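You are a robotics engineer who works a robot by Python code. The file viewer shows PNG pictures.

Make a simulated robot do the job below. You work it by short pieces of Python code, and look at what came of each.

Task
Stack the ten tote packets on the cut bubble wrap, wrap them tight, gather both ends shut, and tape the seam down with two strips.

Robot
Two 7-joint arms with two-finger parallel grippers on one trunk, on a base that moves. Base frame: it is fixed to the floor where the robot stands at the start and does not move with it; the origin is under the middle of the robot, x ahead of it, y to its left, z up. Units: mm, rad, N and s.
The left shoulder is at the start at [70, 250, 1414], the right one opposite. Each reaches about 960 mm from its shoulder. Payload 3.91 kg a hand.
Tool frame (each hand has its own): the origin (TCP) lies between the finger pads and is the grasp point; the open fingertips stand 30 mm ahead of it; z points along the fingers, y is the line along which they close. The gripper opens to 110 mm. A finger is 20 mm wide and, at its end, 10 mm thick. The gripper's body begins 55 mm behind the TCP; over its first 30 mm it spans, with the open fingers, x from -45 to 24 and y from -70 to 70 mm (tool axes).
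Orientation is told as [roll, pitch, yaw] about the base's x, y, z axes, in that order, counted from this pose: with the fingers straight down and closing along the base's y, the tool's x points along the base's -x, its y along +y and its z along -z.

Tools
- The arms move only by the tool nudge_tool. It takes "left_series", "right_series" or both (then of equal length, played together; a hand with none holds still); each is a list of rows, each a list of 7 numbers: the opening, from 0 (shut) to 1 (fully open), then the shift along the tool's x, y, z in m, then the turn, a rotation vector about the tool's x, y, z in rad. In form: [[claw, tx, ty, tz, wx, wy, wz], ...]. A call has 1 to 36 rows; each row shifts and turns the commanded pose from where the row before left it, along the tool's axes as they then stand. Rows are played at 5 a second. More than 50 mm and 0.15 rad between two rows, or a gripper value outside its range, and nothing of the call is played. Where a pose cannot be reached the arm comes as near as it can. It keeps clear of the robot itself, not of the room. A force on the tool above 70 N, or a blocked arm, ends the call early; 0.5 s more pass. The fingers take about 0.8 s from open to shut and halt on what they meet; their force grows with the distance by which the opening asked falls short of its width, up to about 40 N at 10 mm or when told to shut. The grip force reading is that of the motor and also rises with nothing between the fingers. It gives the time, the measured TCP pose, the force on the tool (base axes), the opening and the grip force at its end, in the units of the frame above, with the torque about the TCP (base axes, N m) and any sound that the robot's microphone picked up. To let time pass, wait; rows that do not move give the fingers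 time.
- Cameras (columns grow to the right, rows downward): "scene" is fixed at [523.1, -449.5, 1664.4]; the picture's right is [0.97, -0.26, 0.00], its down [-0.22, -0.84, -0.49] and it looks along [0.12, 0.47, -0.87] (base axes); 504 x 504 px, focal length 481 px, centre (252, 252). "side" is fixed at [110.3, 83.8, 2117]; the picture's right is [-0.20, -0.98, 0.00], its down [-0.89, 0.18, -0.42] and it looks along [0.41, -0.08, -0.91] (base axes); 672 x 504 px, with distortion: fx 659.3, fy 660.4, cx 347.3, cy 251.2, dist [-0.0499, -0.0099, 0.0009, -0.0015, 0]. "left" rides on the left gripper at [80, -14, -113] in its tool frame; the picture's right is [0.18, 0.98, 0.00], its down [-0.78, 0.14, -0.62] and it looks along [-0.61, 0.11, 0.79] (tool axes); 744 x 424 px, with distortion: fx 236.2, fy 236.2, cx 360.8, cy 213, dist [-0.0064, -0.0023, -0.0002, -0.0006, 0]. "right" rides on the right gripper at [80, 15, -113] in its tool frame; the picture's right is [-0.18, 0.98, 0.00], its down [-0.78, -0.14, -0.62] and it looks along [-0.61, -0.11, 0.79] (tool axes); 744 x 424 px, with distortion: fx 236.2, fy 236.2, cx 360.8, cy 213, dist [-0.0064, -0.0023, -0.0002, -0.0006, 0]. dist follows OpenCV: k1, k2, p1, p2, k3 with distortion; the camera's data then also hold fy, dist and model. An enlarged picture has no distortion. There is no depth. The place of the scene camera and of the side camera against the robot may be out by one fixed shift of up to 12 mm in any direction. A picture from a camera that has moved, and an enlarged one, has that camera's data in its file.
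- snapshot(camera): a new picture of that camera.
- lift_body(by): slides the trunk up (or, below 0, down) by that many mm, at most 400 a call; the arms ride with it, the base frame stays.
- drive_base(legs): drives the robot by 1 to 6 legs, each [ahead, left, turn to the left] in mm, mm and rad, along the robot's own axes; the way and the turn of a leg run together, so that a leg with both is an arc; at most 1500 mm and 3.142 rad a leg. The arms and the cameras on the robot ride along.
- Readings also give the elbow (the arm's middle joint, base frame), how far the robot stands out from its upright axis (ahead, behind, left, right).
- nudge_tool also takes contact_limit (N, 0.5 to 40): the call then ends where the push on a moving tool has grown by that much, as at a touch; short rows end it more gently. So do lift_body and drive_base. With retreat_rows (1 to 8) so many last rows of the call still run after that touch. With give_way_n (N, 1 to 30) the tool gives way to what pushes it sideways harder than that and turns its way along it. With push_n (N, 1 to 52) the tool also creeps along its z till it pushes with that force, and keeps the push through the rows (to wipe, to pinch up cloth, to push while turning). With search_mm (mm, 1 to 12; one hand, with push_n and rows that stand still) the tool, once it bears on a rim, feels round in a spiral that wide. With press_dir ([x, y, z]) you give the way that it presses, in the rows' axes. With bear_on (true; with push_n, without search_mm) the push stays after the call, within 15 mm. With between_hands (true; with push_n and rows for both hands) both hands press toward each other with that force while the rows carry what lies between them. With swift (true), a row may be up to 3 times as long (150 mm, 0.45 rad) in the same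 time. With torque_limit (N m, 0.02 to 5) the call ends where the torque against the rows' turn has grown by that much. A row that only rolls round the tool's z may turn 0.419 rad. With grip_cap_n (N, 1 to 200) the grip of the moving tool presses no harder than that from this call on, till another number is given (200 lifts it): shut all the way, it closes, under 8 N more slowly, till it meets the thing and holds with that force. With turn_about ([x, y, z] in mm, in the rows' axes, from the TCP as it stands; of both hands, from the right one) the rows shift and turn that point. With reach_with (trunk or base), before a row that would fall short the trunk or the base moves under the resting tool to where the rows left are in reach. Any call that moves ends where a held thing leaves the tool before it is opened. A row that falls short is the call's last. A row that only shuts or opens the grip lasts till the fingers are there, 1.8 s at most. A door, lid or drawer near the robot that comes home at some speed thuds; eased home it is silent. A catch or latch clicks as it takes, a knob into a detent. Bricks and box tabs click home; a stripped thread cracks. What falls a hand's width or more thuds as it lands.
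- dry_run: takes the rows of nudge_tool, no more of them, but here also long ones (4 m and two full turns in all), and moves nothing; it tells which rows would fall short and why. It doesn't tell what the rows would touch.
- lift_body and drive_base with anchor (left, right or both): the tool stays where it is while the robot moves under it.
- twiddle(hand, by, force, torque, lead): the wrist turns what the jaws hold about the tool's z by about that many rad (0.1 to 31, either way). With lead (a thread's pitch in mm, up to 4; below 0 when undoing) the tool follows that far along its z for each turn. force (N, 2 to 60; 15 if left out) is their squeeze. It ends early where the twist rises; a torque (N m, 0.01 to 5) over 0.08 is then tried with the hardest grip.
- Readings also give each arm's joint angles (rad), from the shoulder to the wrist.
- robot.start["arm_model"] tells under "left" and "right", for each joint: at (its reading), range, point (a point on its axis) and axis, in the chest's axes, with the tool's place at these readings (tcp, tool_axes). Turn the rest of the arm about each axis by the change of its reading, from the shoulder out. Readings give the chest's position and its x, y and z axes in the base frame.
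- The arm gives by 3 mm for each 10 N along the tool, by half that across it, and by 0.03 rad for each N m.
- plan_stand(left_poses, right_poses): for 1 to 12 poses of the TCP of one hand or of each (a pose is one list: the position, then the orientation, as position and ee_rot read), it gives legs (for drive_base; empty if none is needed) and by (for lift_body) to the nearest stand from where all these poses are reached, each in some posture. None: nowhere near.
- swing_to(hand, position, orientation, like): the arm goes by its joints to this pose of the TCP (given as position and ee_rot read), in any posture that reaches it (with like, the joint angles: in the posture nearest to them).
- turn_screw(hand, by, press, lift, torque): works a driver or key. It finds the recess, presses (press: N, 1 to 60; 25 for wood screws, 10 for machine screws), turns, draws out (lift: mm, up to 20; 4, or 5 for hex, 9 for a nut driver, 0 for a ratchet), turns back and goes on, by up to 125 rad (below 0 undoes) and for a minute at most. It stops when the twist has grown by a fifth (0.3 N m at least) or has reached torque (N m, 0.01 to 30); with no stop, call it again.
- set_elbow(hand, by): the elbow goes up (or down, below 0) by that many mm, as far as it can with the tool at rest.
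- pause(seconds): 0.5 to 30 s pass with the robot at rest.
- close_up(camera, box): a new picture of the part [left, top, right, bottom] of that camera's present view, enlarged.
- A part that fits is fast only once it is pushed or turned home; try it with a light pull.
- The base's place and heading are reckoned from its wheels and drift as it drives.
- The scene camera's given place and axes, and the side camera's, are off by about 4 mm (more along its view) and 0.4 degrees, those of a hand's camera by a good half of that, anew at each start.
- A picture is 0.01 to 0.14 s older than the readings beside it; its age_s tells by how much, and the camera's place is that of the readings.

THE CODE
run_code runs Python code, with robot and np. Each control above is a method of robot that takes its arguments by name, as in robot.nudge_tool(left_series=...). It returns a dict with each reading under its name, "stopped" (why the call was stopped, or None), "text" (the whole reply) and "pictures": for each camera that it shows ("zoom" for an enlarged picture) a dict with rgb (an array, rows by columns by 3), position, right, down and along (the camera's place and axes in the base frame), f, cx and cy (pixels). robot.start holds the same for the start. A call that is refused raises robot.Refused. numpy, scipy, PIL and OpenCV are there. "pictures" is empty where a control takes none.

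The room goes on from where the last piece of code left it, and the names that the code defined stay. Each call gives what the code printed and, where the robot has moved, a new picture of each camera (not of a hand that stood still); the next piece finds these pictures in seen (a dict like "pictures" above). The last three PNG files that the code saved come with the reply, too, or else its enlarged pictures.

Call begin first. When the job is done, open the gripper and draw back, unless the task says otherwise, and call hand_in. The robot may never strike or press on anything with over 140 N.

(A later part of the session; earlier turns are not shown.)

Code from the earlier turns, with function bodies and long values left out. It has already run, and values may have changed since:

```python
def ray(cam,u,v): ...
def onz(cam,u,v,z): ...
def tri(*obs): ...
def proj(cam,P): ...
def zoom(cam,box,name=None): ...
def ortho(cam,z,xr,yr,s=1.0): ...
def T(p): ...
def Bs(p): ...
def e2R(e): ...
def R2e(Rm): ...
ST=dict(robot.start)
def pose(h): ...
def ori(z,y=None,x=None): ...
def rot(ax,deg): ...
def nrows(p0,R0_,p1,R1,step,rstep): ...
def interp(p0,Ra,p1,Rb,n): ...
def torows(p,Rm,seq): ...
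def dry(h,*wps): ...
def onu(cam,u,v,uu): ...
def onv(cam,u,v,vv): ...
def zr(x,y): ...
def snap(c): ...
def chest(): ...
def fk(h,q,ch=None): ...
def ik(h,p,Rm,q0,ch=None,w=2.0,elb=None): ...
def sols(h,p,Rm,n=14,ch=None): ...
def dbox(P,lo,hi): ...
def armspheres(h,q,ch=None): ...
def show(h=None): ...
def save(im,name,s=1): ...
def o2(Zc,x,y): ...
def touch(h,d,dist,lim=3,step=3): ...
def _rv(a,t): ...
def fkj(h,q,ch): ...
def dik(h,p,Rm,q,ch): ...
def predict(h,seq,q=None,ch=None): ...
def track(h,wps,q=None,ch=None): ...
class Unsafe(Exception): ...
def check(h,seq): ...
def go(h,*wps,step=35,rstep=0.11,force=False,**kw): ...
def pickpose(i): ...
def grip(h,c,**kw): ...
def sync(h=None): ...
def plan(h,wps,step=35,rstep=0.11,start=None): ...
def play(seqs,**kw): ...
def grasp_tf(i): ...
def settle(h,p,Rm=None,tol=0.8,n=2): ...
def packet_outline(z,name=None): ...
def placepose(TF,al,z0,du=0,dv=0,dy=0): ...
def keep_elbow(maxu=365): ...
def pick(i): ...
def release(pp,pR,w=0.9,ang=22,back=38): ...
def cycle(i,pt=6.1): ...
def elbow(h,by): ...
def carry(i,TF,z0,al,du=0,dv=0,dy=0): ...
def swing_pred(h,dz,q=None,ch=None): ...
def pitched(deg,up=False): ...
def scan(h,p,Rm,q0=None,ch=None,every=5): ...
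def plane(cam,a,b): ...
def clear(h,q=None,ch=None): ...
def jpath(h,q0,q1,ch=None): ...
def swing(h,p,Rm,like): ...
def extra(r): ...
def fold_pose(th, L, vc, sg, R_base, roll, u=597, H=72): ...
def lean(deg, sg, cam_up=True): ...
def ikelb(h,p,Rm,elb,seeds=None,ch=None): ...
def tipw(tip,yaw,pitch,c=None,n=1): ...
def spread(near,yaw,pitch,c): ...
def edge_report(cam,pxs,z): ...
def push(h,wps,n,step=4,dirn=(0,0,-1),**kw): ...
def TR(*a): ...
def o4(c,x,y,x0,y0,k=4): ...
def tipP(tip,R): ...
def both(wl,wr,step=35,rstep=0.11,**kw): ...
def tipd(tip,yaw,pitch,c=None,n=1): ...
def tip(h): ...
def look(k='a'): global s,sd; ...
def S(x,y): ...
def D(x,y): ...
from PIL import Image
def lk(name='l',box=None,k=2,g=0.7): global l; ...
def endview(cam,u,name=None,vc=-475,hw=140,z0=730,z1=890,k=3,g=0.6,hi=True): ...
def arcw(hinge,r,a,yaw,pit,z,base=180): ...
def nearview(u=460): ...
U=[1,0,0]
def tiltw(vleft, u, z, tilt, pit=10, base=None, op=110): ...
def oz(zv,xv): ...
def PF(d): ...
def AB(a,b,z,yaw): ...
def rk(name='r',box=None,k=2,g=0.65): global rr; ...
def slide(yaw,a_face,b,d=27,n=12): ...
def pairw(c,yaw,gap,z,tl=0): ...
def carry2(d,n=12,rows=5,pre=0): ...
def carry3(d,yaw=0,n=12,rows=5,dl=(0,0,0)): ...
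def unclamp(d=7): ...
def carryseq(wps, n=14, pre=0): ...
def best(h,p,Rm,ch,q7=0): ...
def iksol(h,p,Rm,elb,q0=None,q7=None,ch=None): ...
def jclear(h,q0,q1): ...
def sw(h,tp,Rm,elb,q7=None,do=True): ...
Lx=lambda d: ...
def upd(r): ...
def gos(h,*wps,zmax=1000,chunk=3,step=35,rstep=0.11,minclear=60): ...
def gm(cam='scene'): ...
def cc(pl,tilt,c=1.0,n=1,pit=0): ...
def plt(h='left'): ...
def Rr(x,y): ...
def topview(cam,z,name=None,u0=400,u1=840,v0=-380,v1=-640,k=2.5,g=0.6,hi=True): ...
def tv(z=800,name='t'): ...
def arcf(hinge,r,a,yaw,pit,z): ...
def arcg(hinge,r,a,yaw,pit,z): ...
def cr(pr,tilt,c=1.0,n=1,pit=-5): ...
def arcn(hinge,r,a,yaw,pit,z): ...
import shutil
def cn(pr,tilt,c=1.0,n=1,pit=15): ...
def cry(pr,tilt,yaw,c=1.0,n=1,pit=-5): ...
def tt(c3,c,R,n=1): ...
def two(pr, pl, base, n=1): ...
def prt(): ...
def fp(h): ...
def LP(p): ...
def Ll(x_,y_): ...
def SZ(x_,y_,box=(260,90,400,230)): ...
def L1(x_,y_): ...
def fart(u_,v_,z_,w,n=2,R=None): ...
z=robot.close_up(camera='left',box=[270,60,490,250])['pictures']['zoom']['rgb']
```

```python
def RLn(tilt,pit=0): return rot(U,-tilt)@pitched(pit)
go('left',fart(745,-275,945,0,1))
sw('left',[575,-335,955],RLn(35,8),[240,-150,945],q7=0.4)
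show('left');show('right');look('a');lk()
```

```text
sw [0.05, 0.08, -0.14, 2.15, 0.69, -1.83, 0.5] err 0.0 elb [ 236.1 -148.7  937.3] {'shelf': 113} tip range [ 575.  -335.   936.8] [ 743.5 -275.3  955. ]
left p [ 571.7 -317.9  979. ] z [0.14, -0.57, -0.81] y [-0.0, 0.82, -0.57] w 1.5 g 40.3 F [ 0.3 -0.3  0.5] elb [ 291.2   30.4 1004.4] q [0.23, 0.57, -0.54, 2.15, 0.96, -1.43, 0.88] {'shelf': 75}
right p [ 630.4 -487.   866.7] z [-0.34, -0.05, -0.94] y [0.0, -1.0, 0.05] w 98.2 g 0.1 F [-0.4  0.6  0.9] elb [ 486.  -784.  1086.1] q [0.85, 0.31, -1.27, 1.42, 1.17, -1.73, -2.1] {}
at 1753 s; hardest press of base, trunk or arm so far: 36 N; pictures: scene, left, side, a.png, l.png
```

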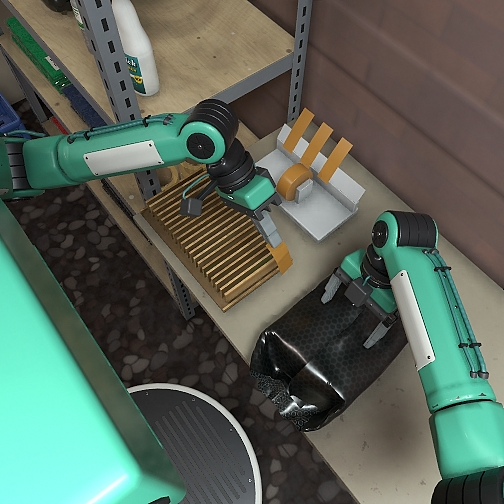

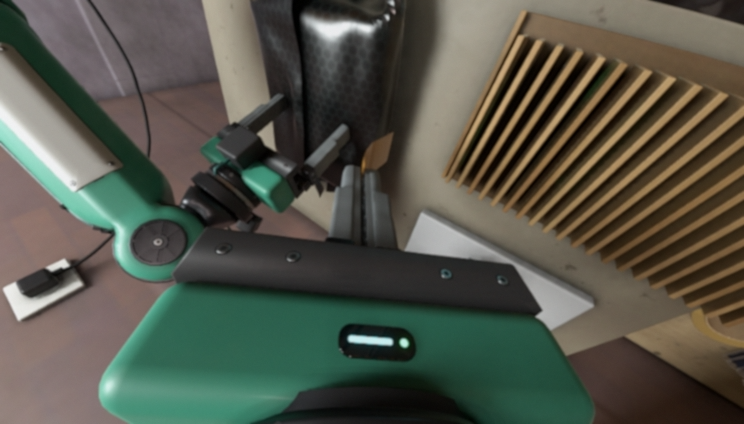

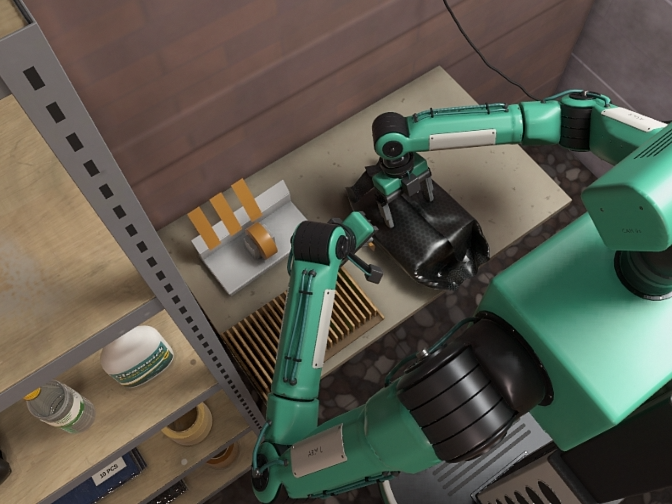

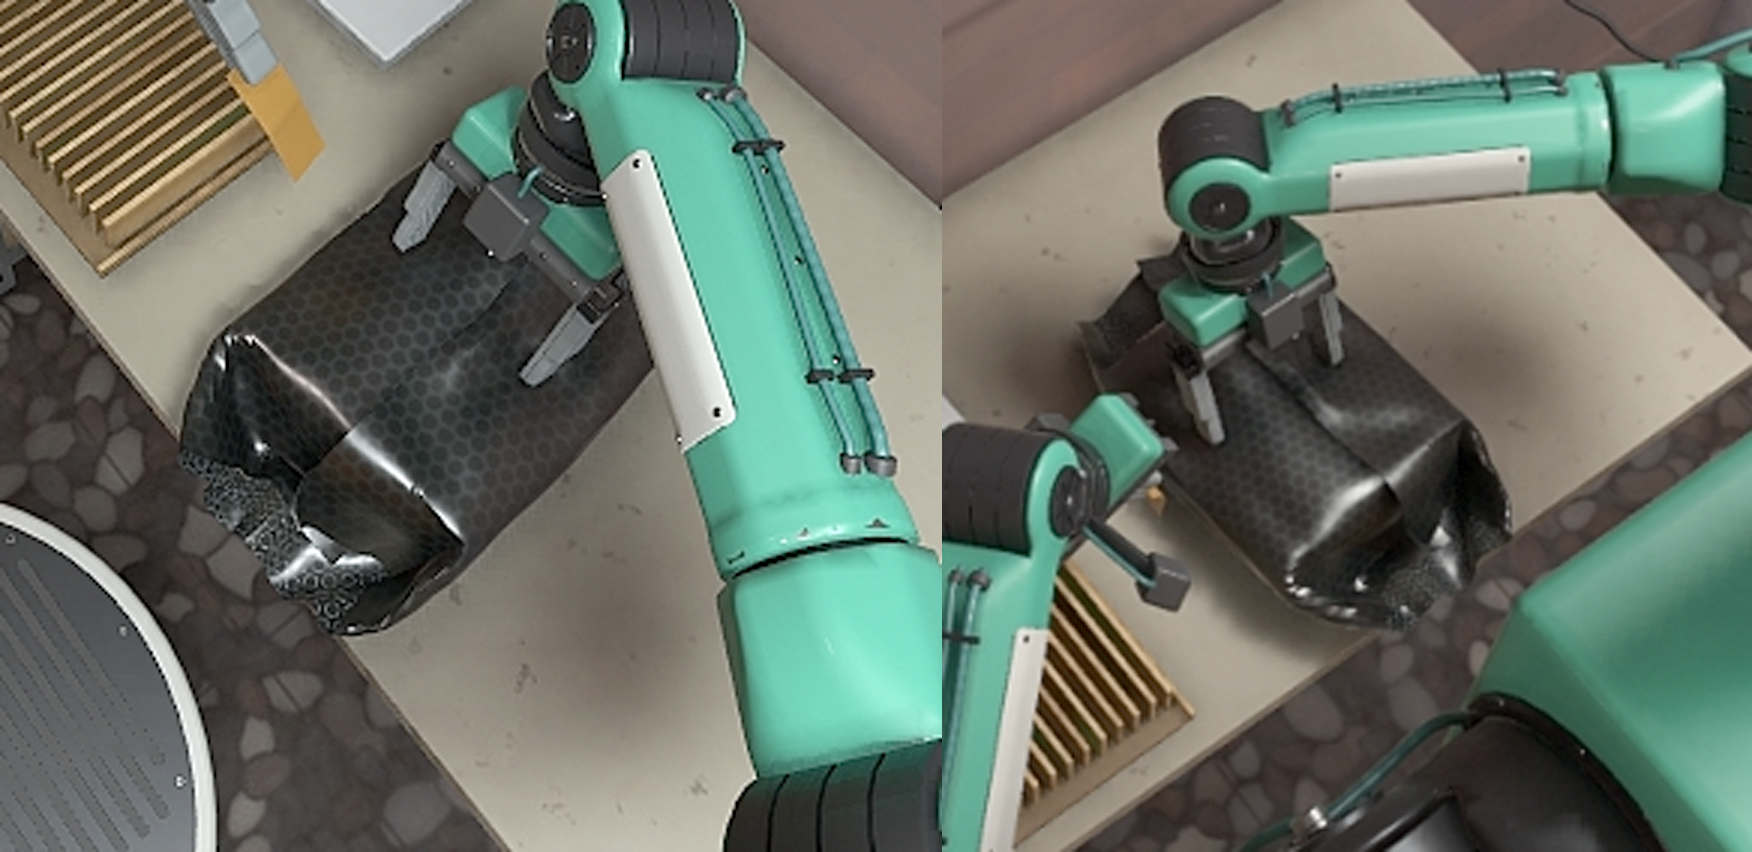

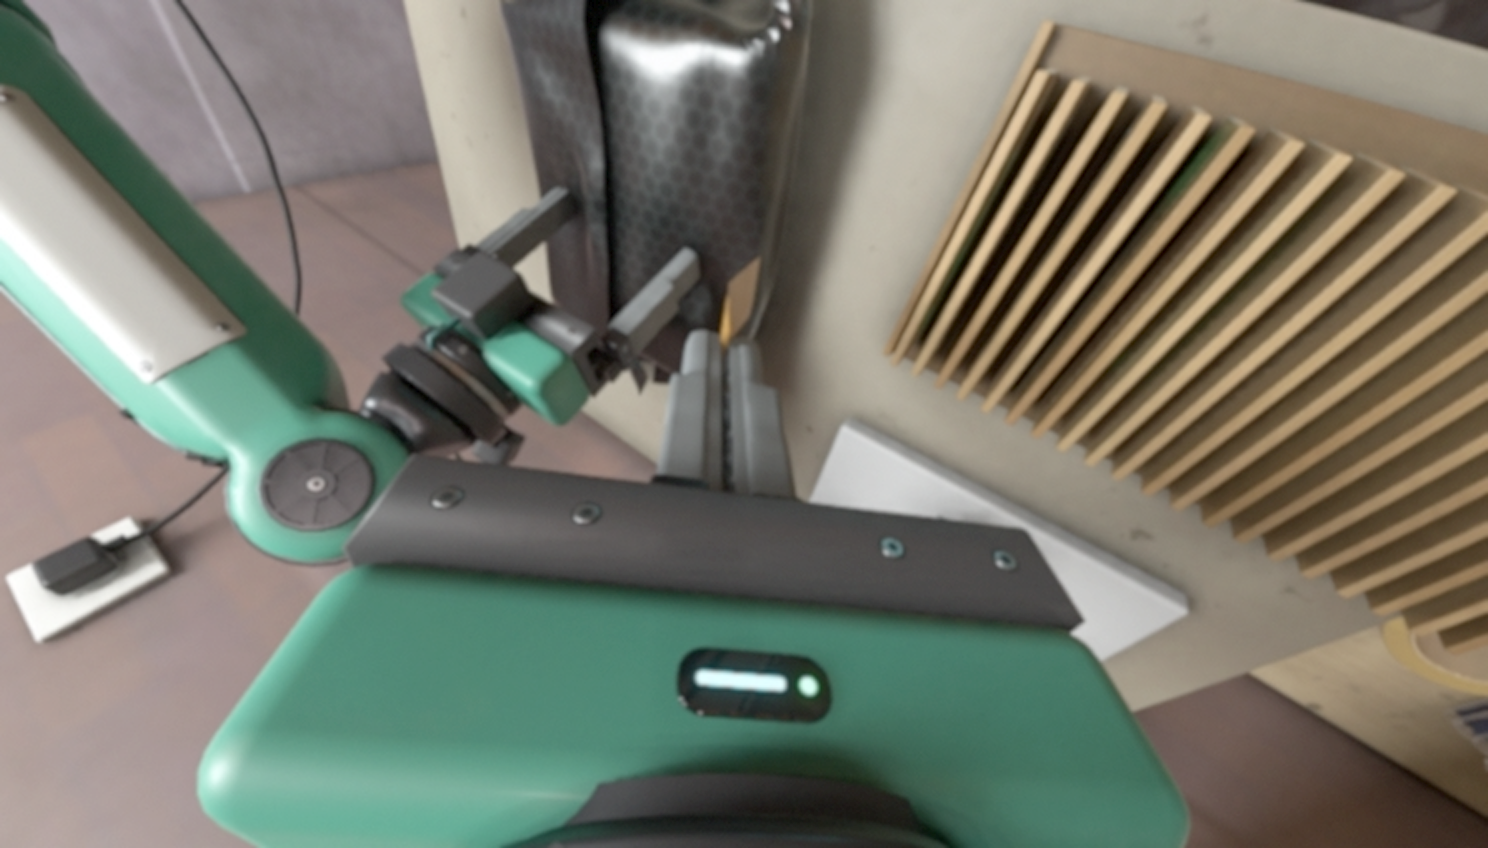

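```python
gos('left',tt([563,-450,940],0.0,RLn(55,3)),zmax=960,step=20)
show('left');look('a');lk();tv(850)
```

```text
left p [ 560.7 -424.9  958.9] z [0.05, -0.82, -0.57] y [-0.0, 0.57, -0.82] w 1.5 g 39.9 F [ 0.8  0.3 -0.3] elb [ 233.9 -119.2  943.5] q [0.06, 0.16, -0.38, 1.99, 0.99, -1.42, 0.6] {}
at 1766 s; hardest press of base, trunk or arm so far: 36 N; pictures: scene, left, side, a.png, l.png, t.png
```

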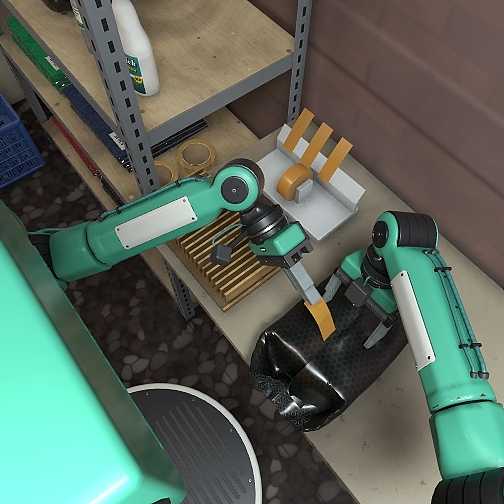

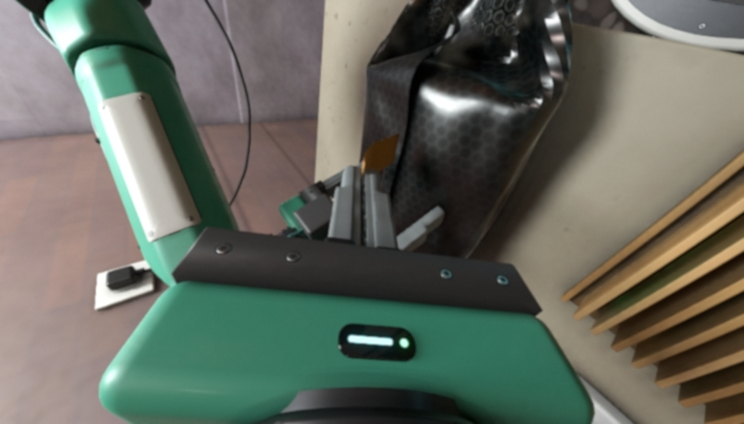

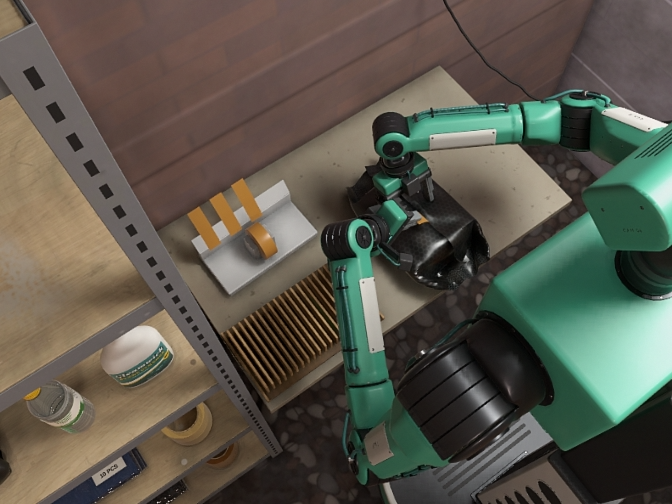

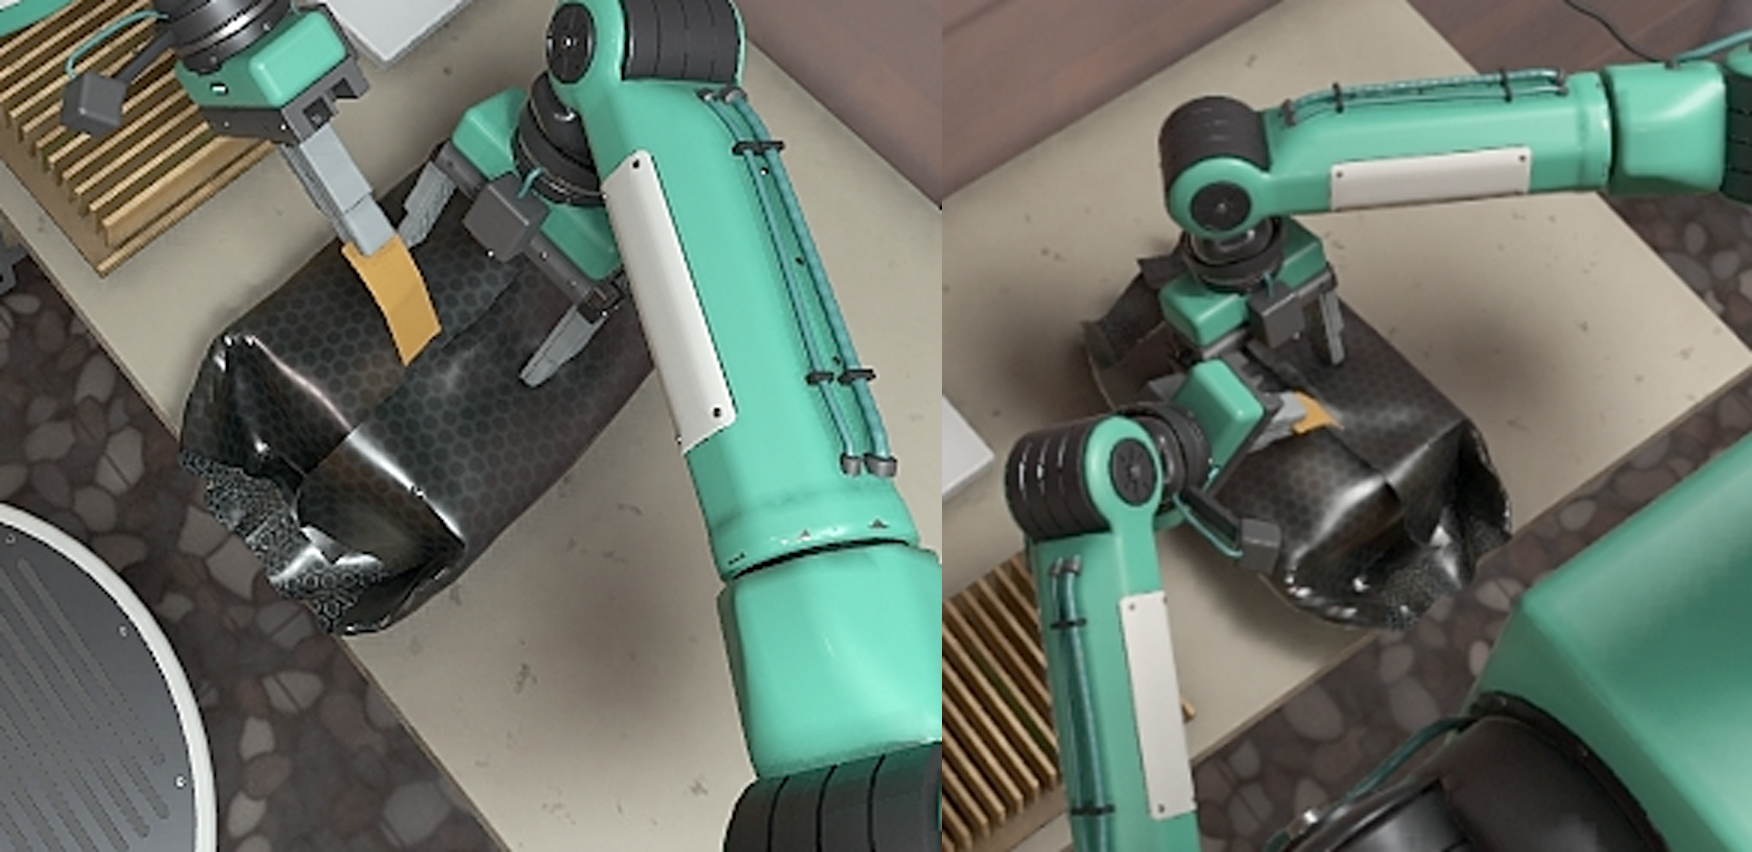

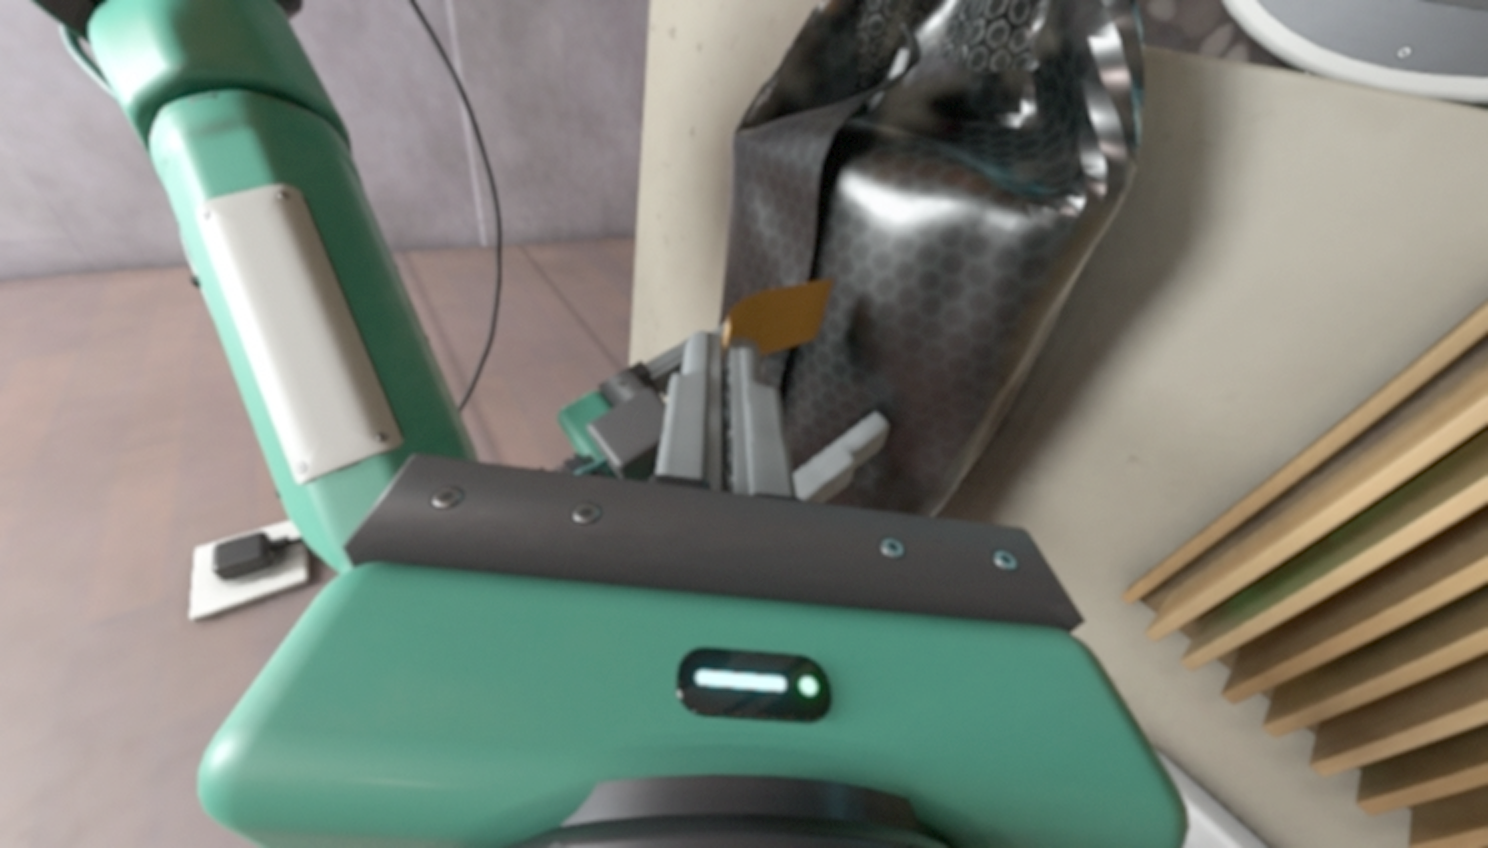

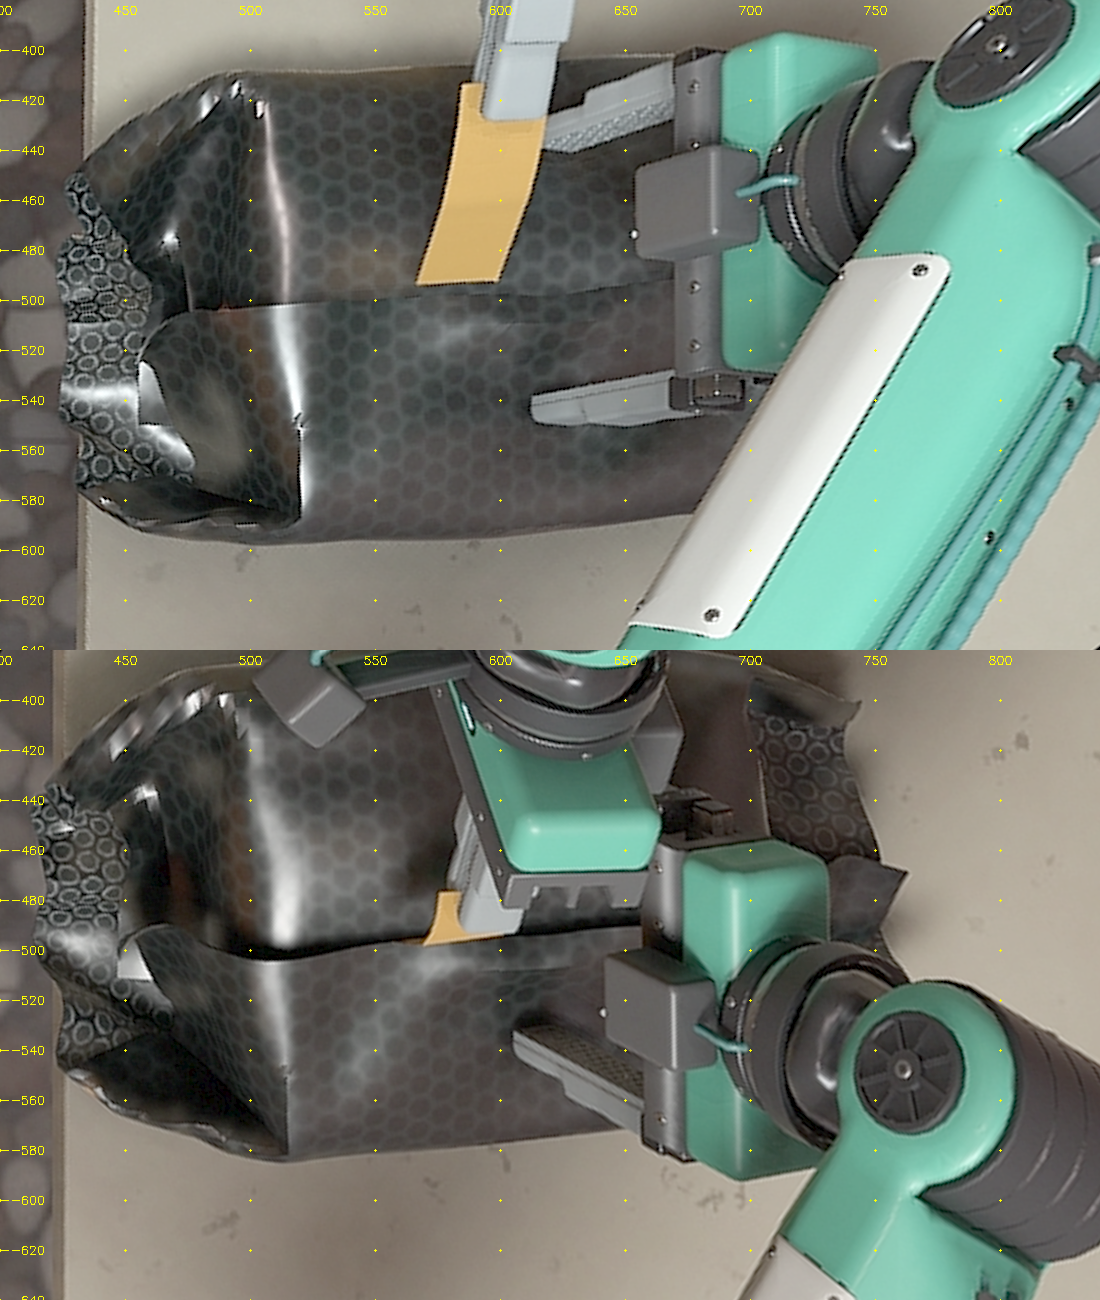

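```python
gos('left',tt([558,-490,935],0.0,RLn(66,0)),zmax=960,step=20)
robot.pause(seconds=0.5)
show('left');look('a');lk()
```

```text
left p [ 557.5 -463.2  948.5] z [-0.0, -0.91, -0.41] y [0.0, 0.41, -0.91] w 1.5 g 39.5 F [ 0.3 -0.7 -1.1] elb [ 226.8 -149.7  935.6] q [0.03, 0.09, -0.37, 1.88, 1.13, -1.35, 0.44] {}
at 1771 s; hardest press of base, trunk or arm so far: 36 N; pictures: scene, left, side, a.png, l.png
```

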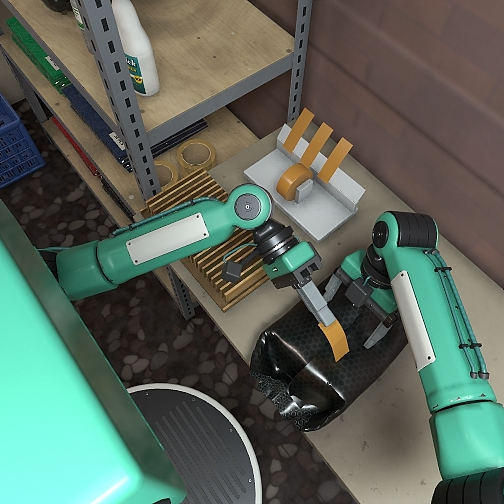

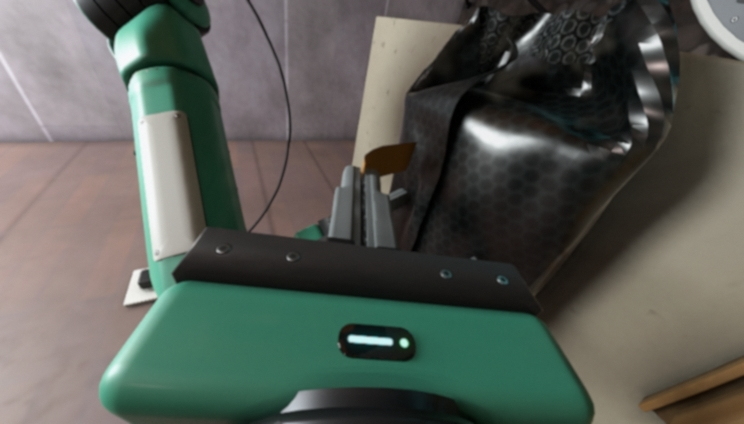

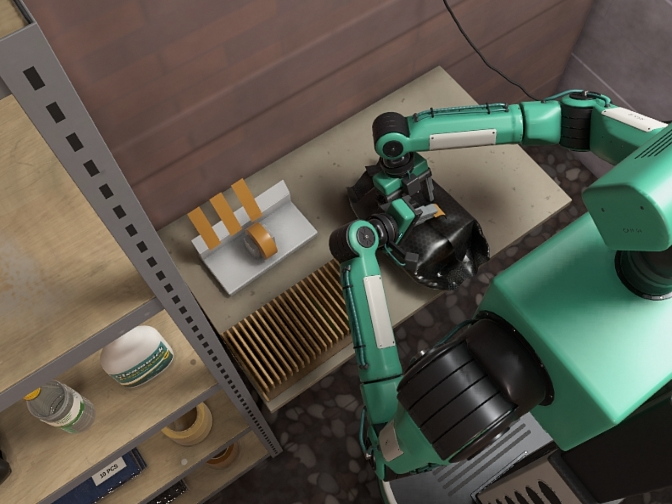

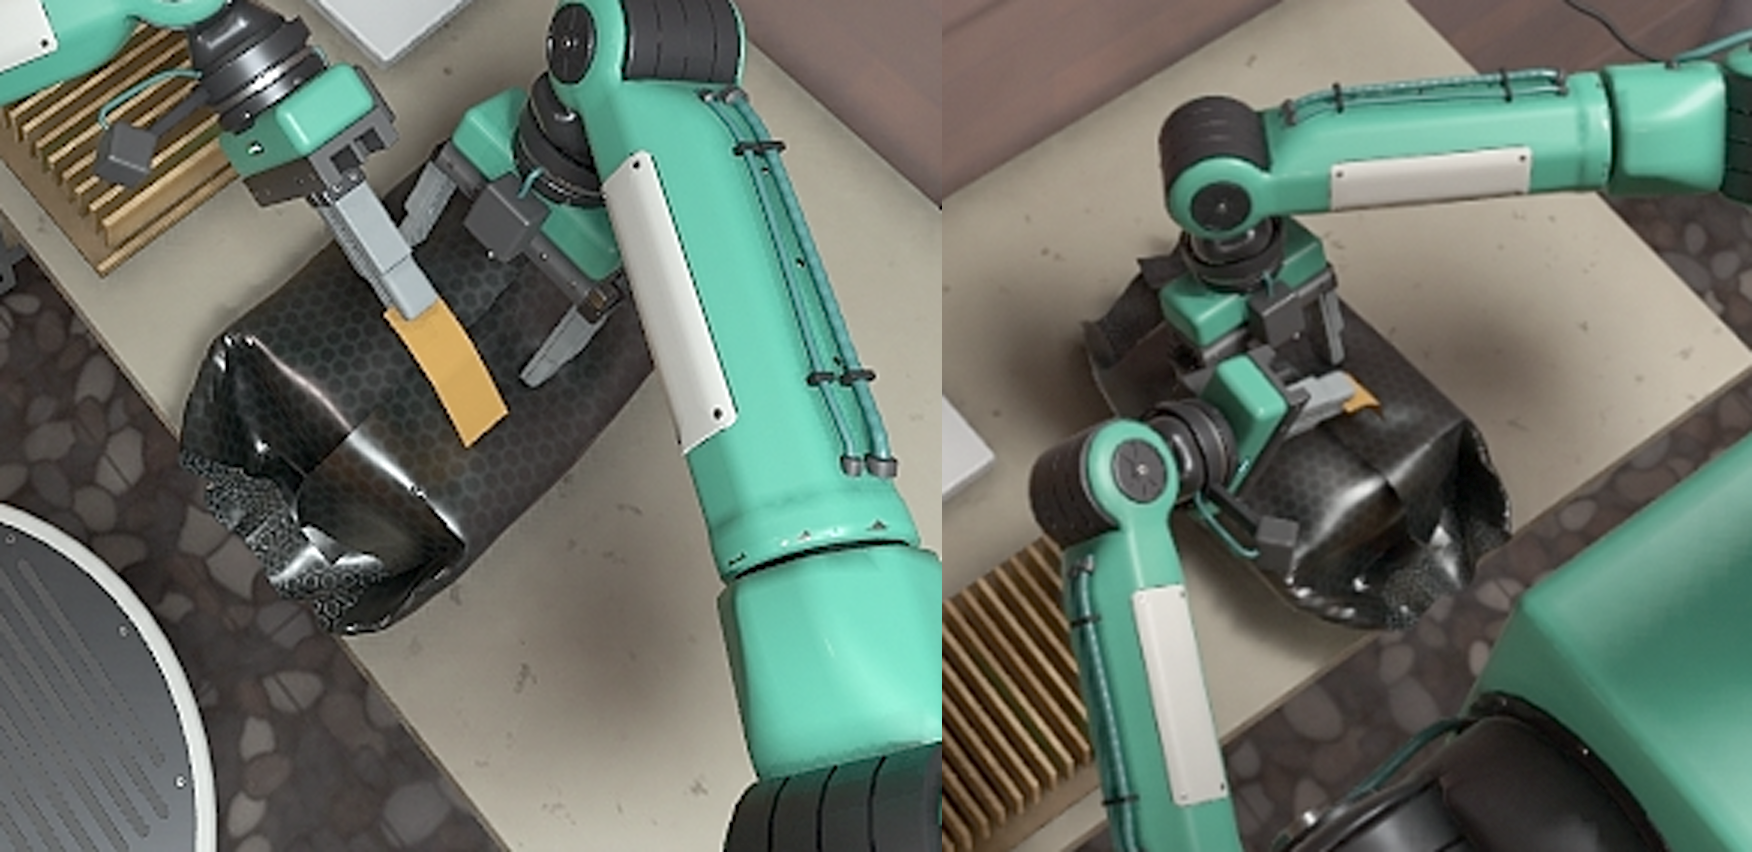

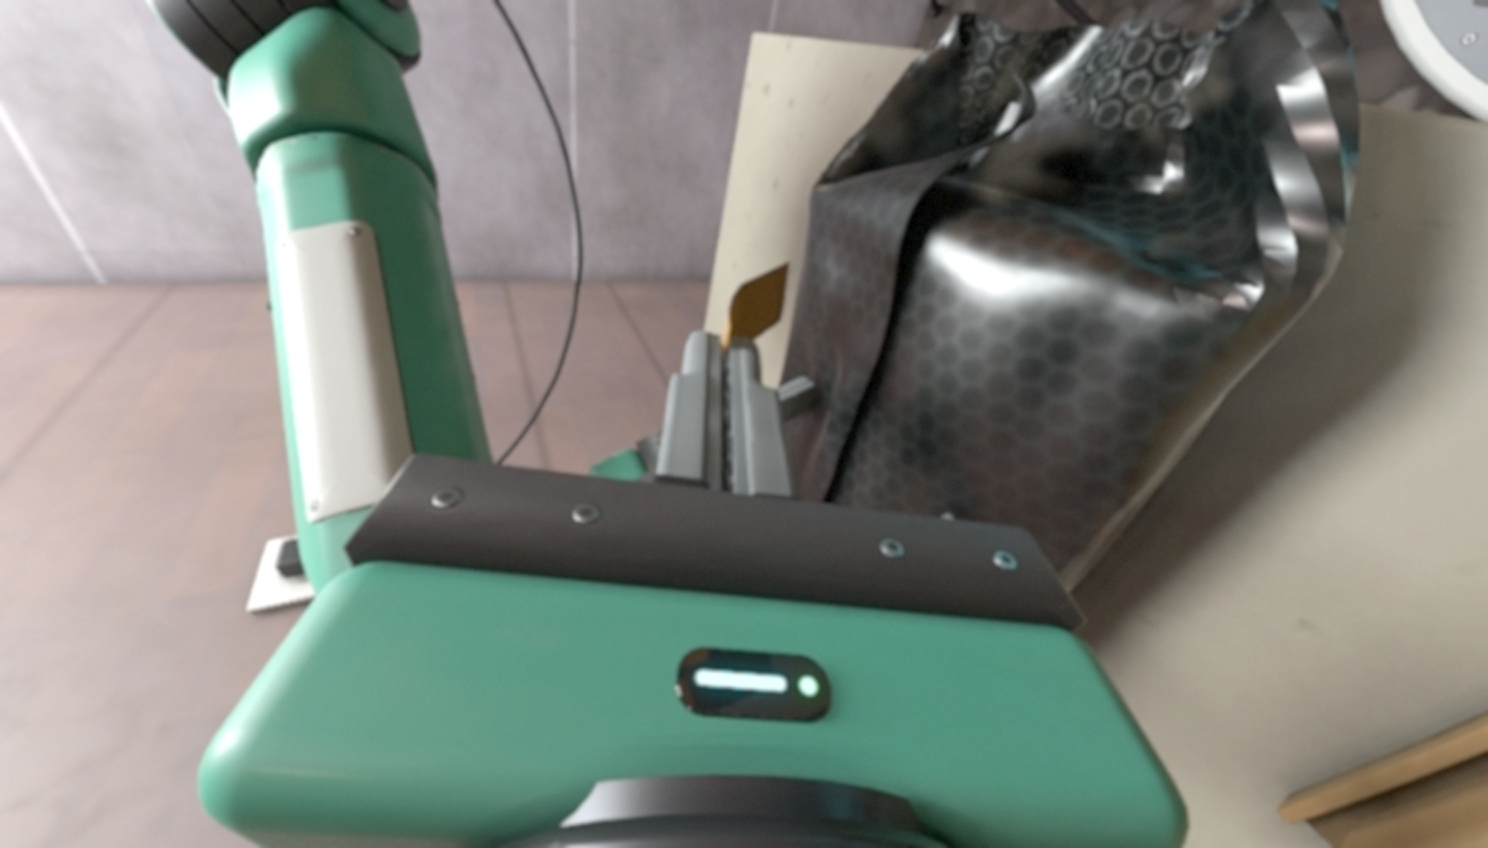

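```python
robot.pause(seconds=3)
def tapepx(im,box):
    a=im[box[1]:box[3],box[0]:box[2]].astype(int);m=(a[...,0]-a[...,2]>35)&(a[...,0]>a[...,1]+12)
    yy,xx=np.nonzero(m);return xx+box[0],yy+box[1]
for i in range(3):
    l=snap('left');xx,yy=tapepx(l['rgb'],(340,100,480,200));print(xx.max(),yy.min());robot.pause(seconds=0.5)
look('a');lk()
```

```text
398 141
392 144
388 137
at 1785 s; hardest press of base, trunk or arm so far: 36 N; pictures: scene, side, a.png, l.png
```

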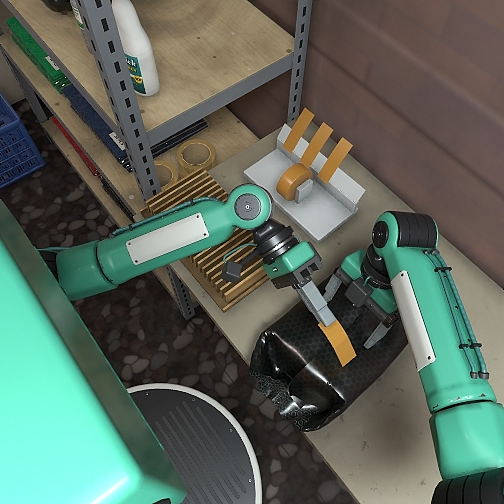

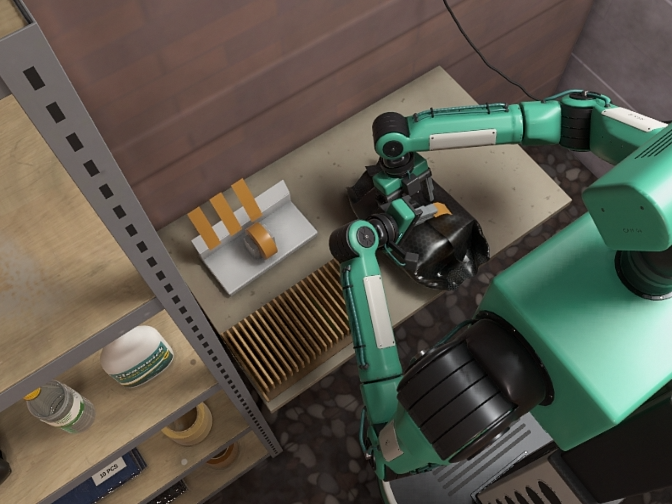

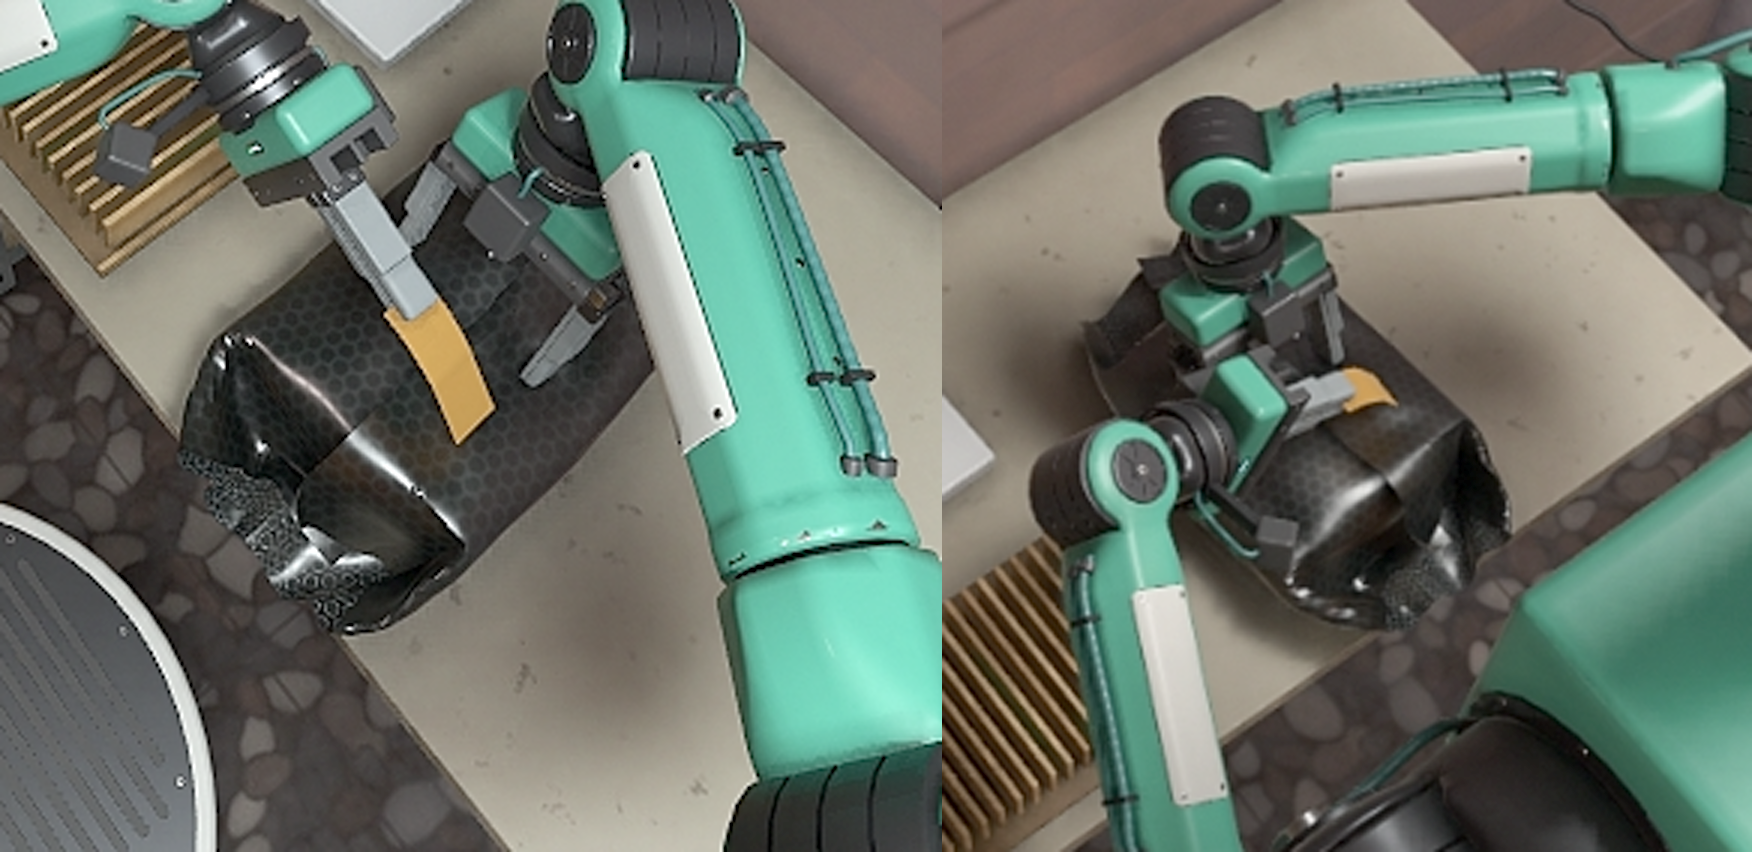

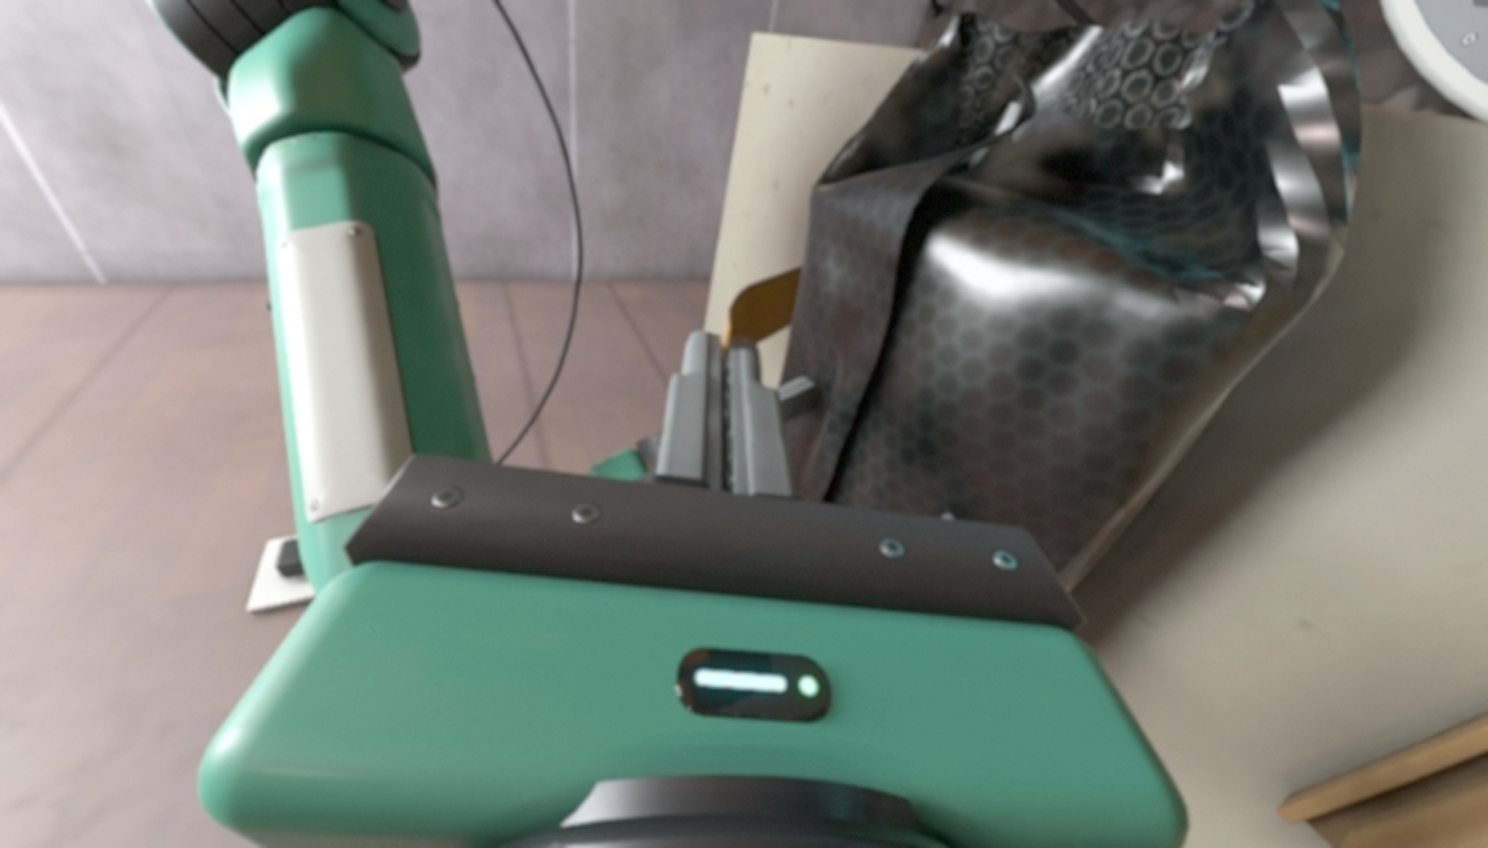

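```python
RTp=RLn(66,0)
go('left',tt([559,-488,916],0.0,RTp),step=5)
look('a');shutil.copy('a.png','a1.png')
go('left',tt([559,-476,897],0.0,RTp),step=5)
show('left');look('a');lk()
```

```text
left p [ 557.3 -449.6  908.8] z [-0.0, -0.91, -0.4] y [0.0, 0.4, -0.91] w 1.5 g 39.6 F [-0.9  0.1 -0.3] elb [ 216.7 -139.3  937.3] q [0.0, 0.11, -0.36, 1.8, 1.18, -1.31, 0.34] {'table': 104}
at 1789 s; hardest press of base, trunk or arm so far: 36 N; pictures: scene, left, side, a1.png, a.png, l.png
```

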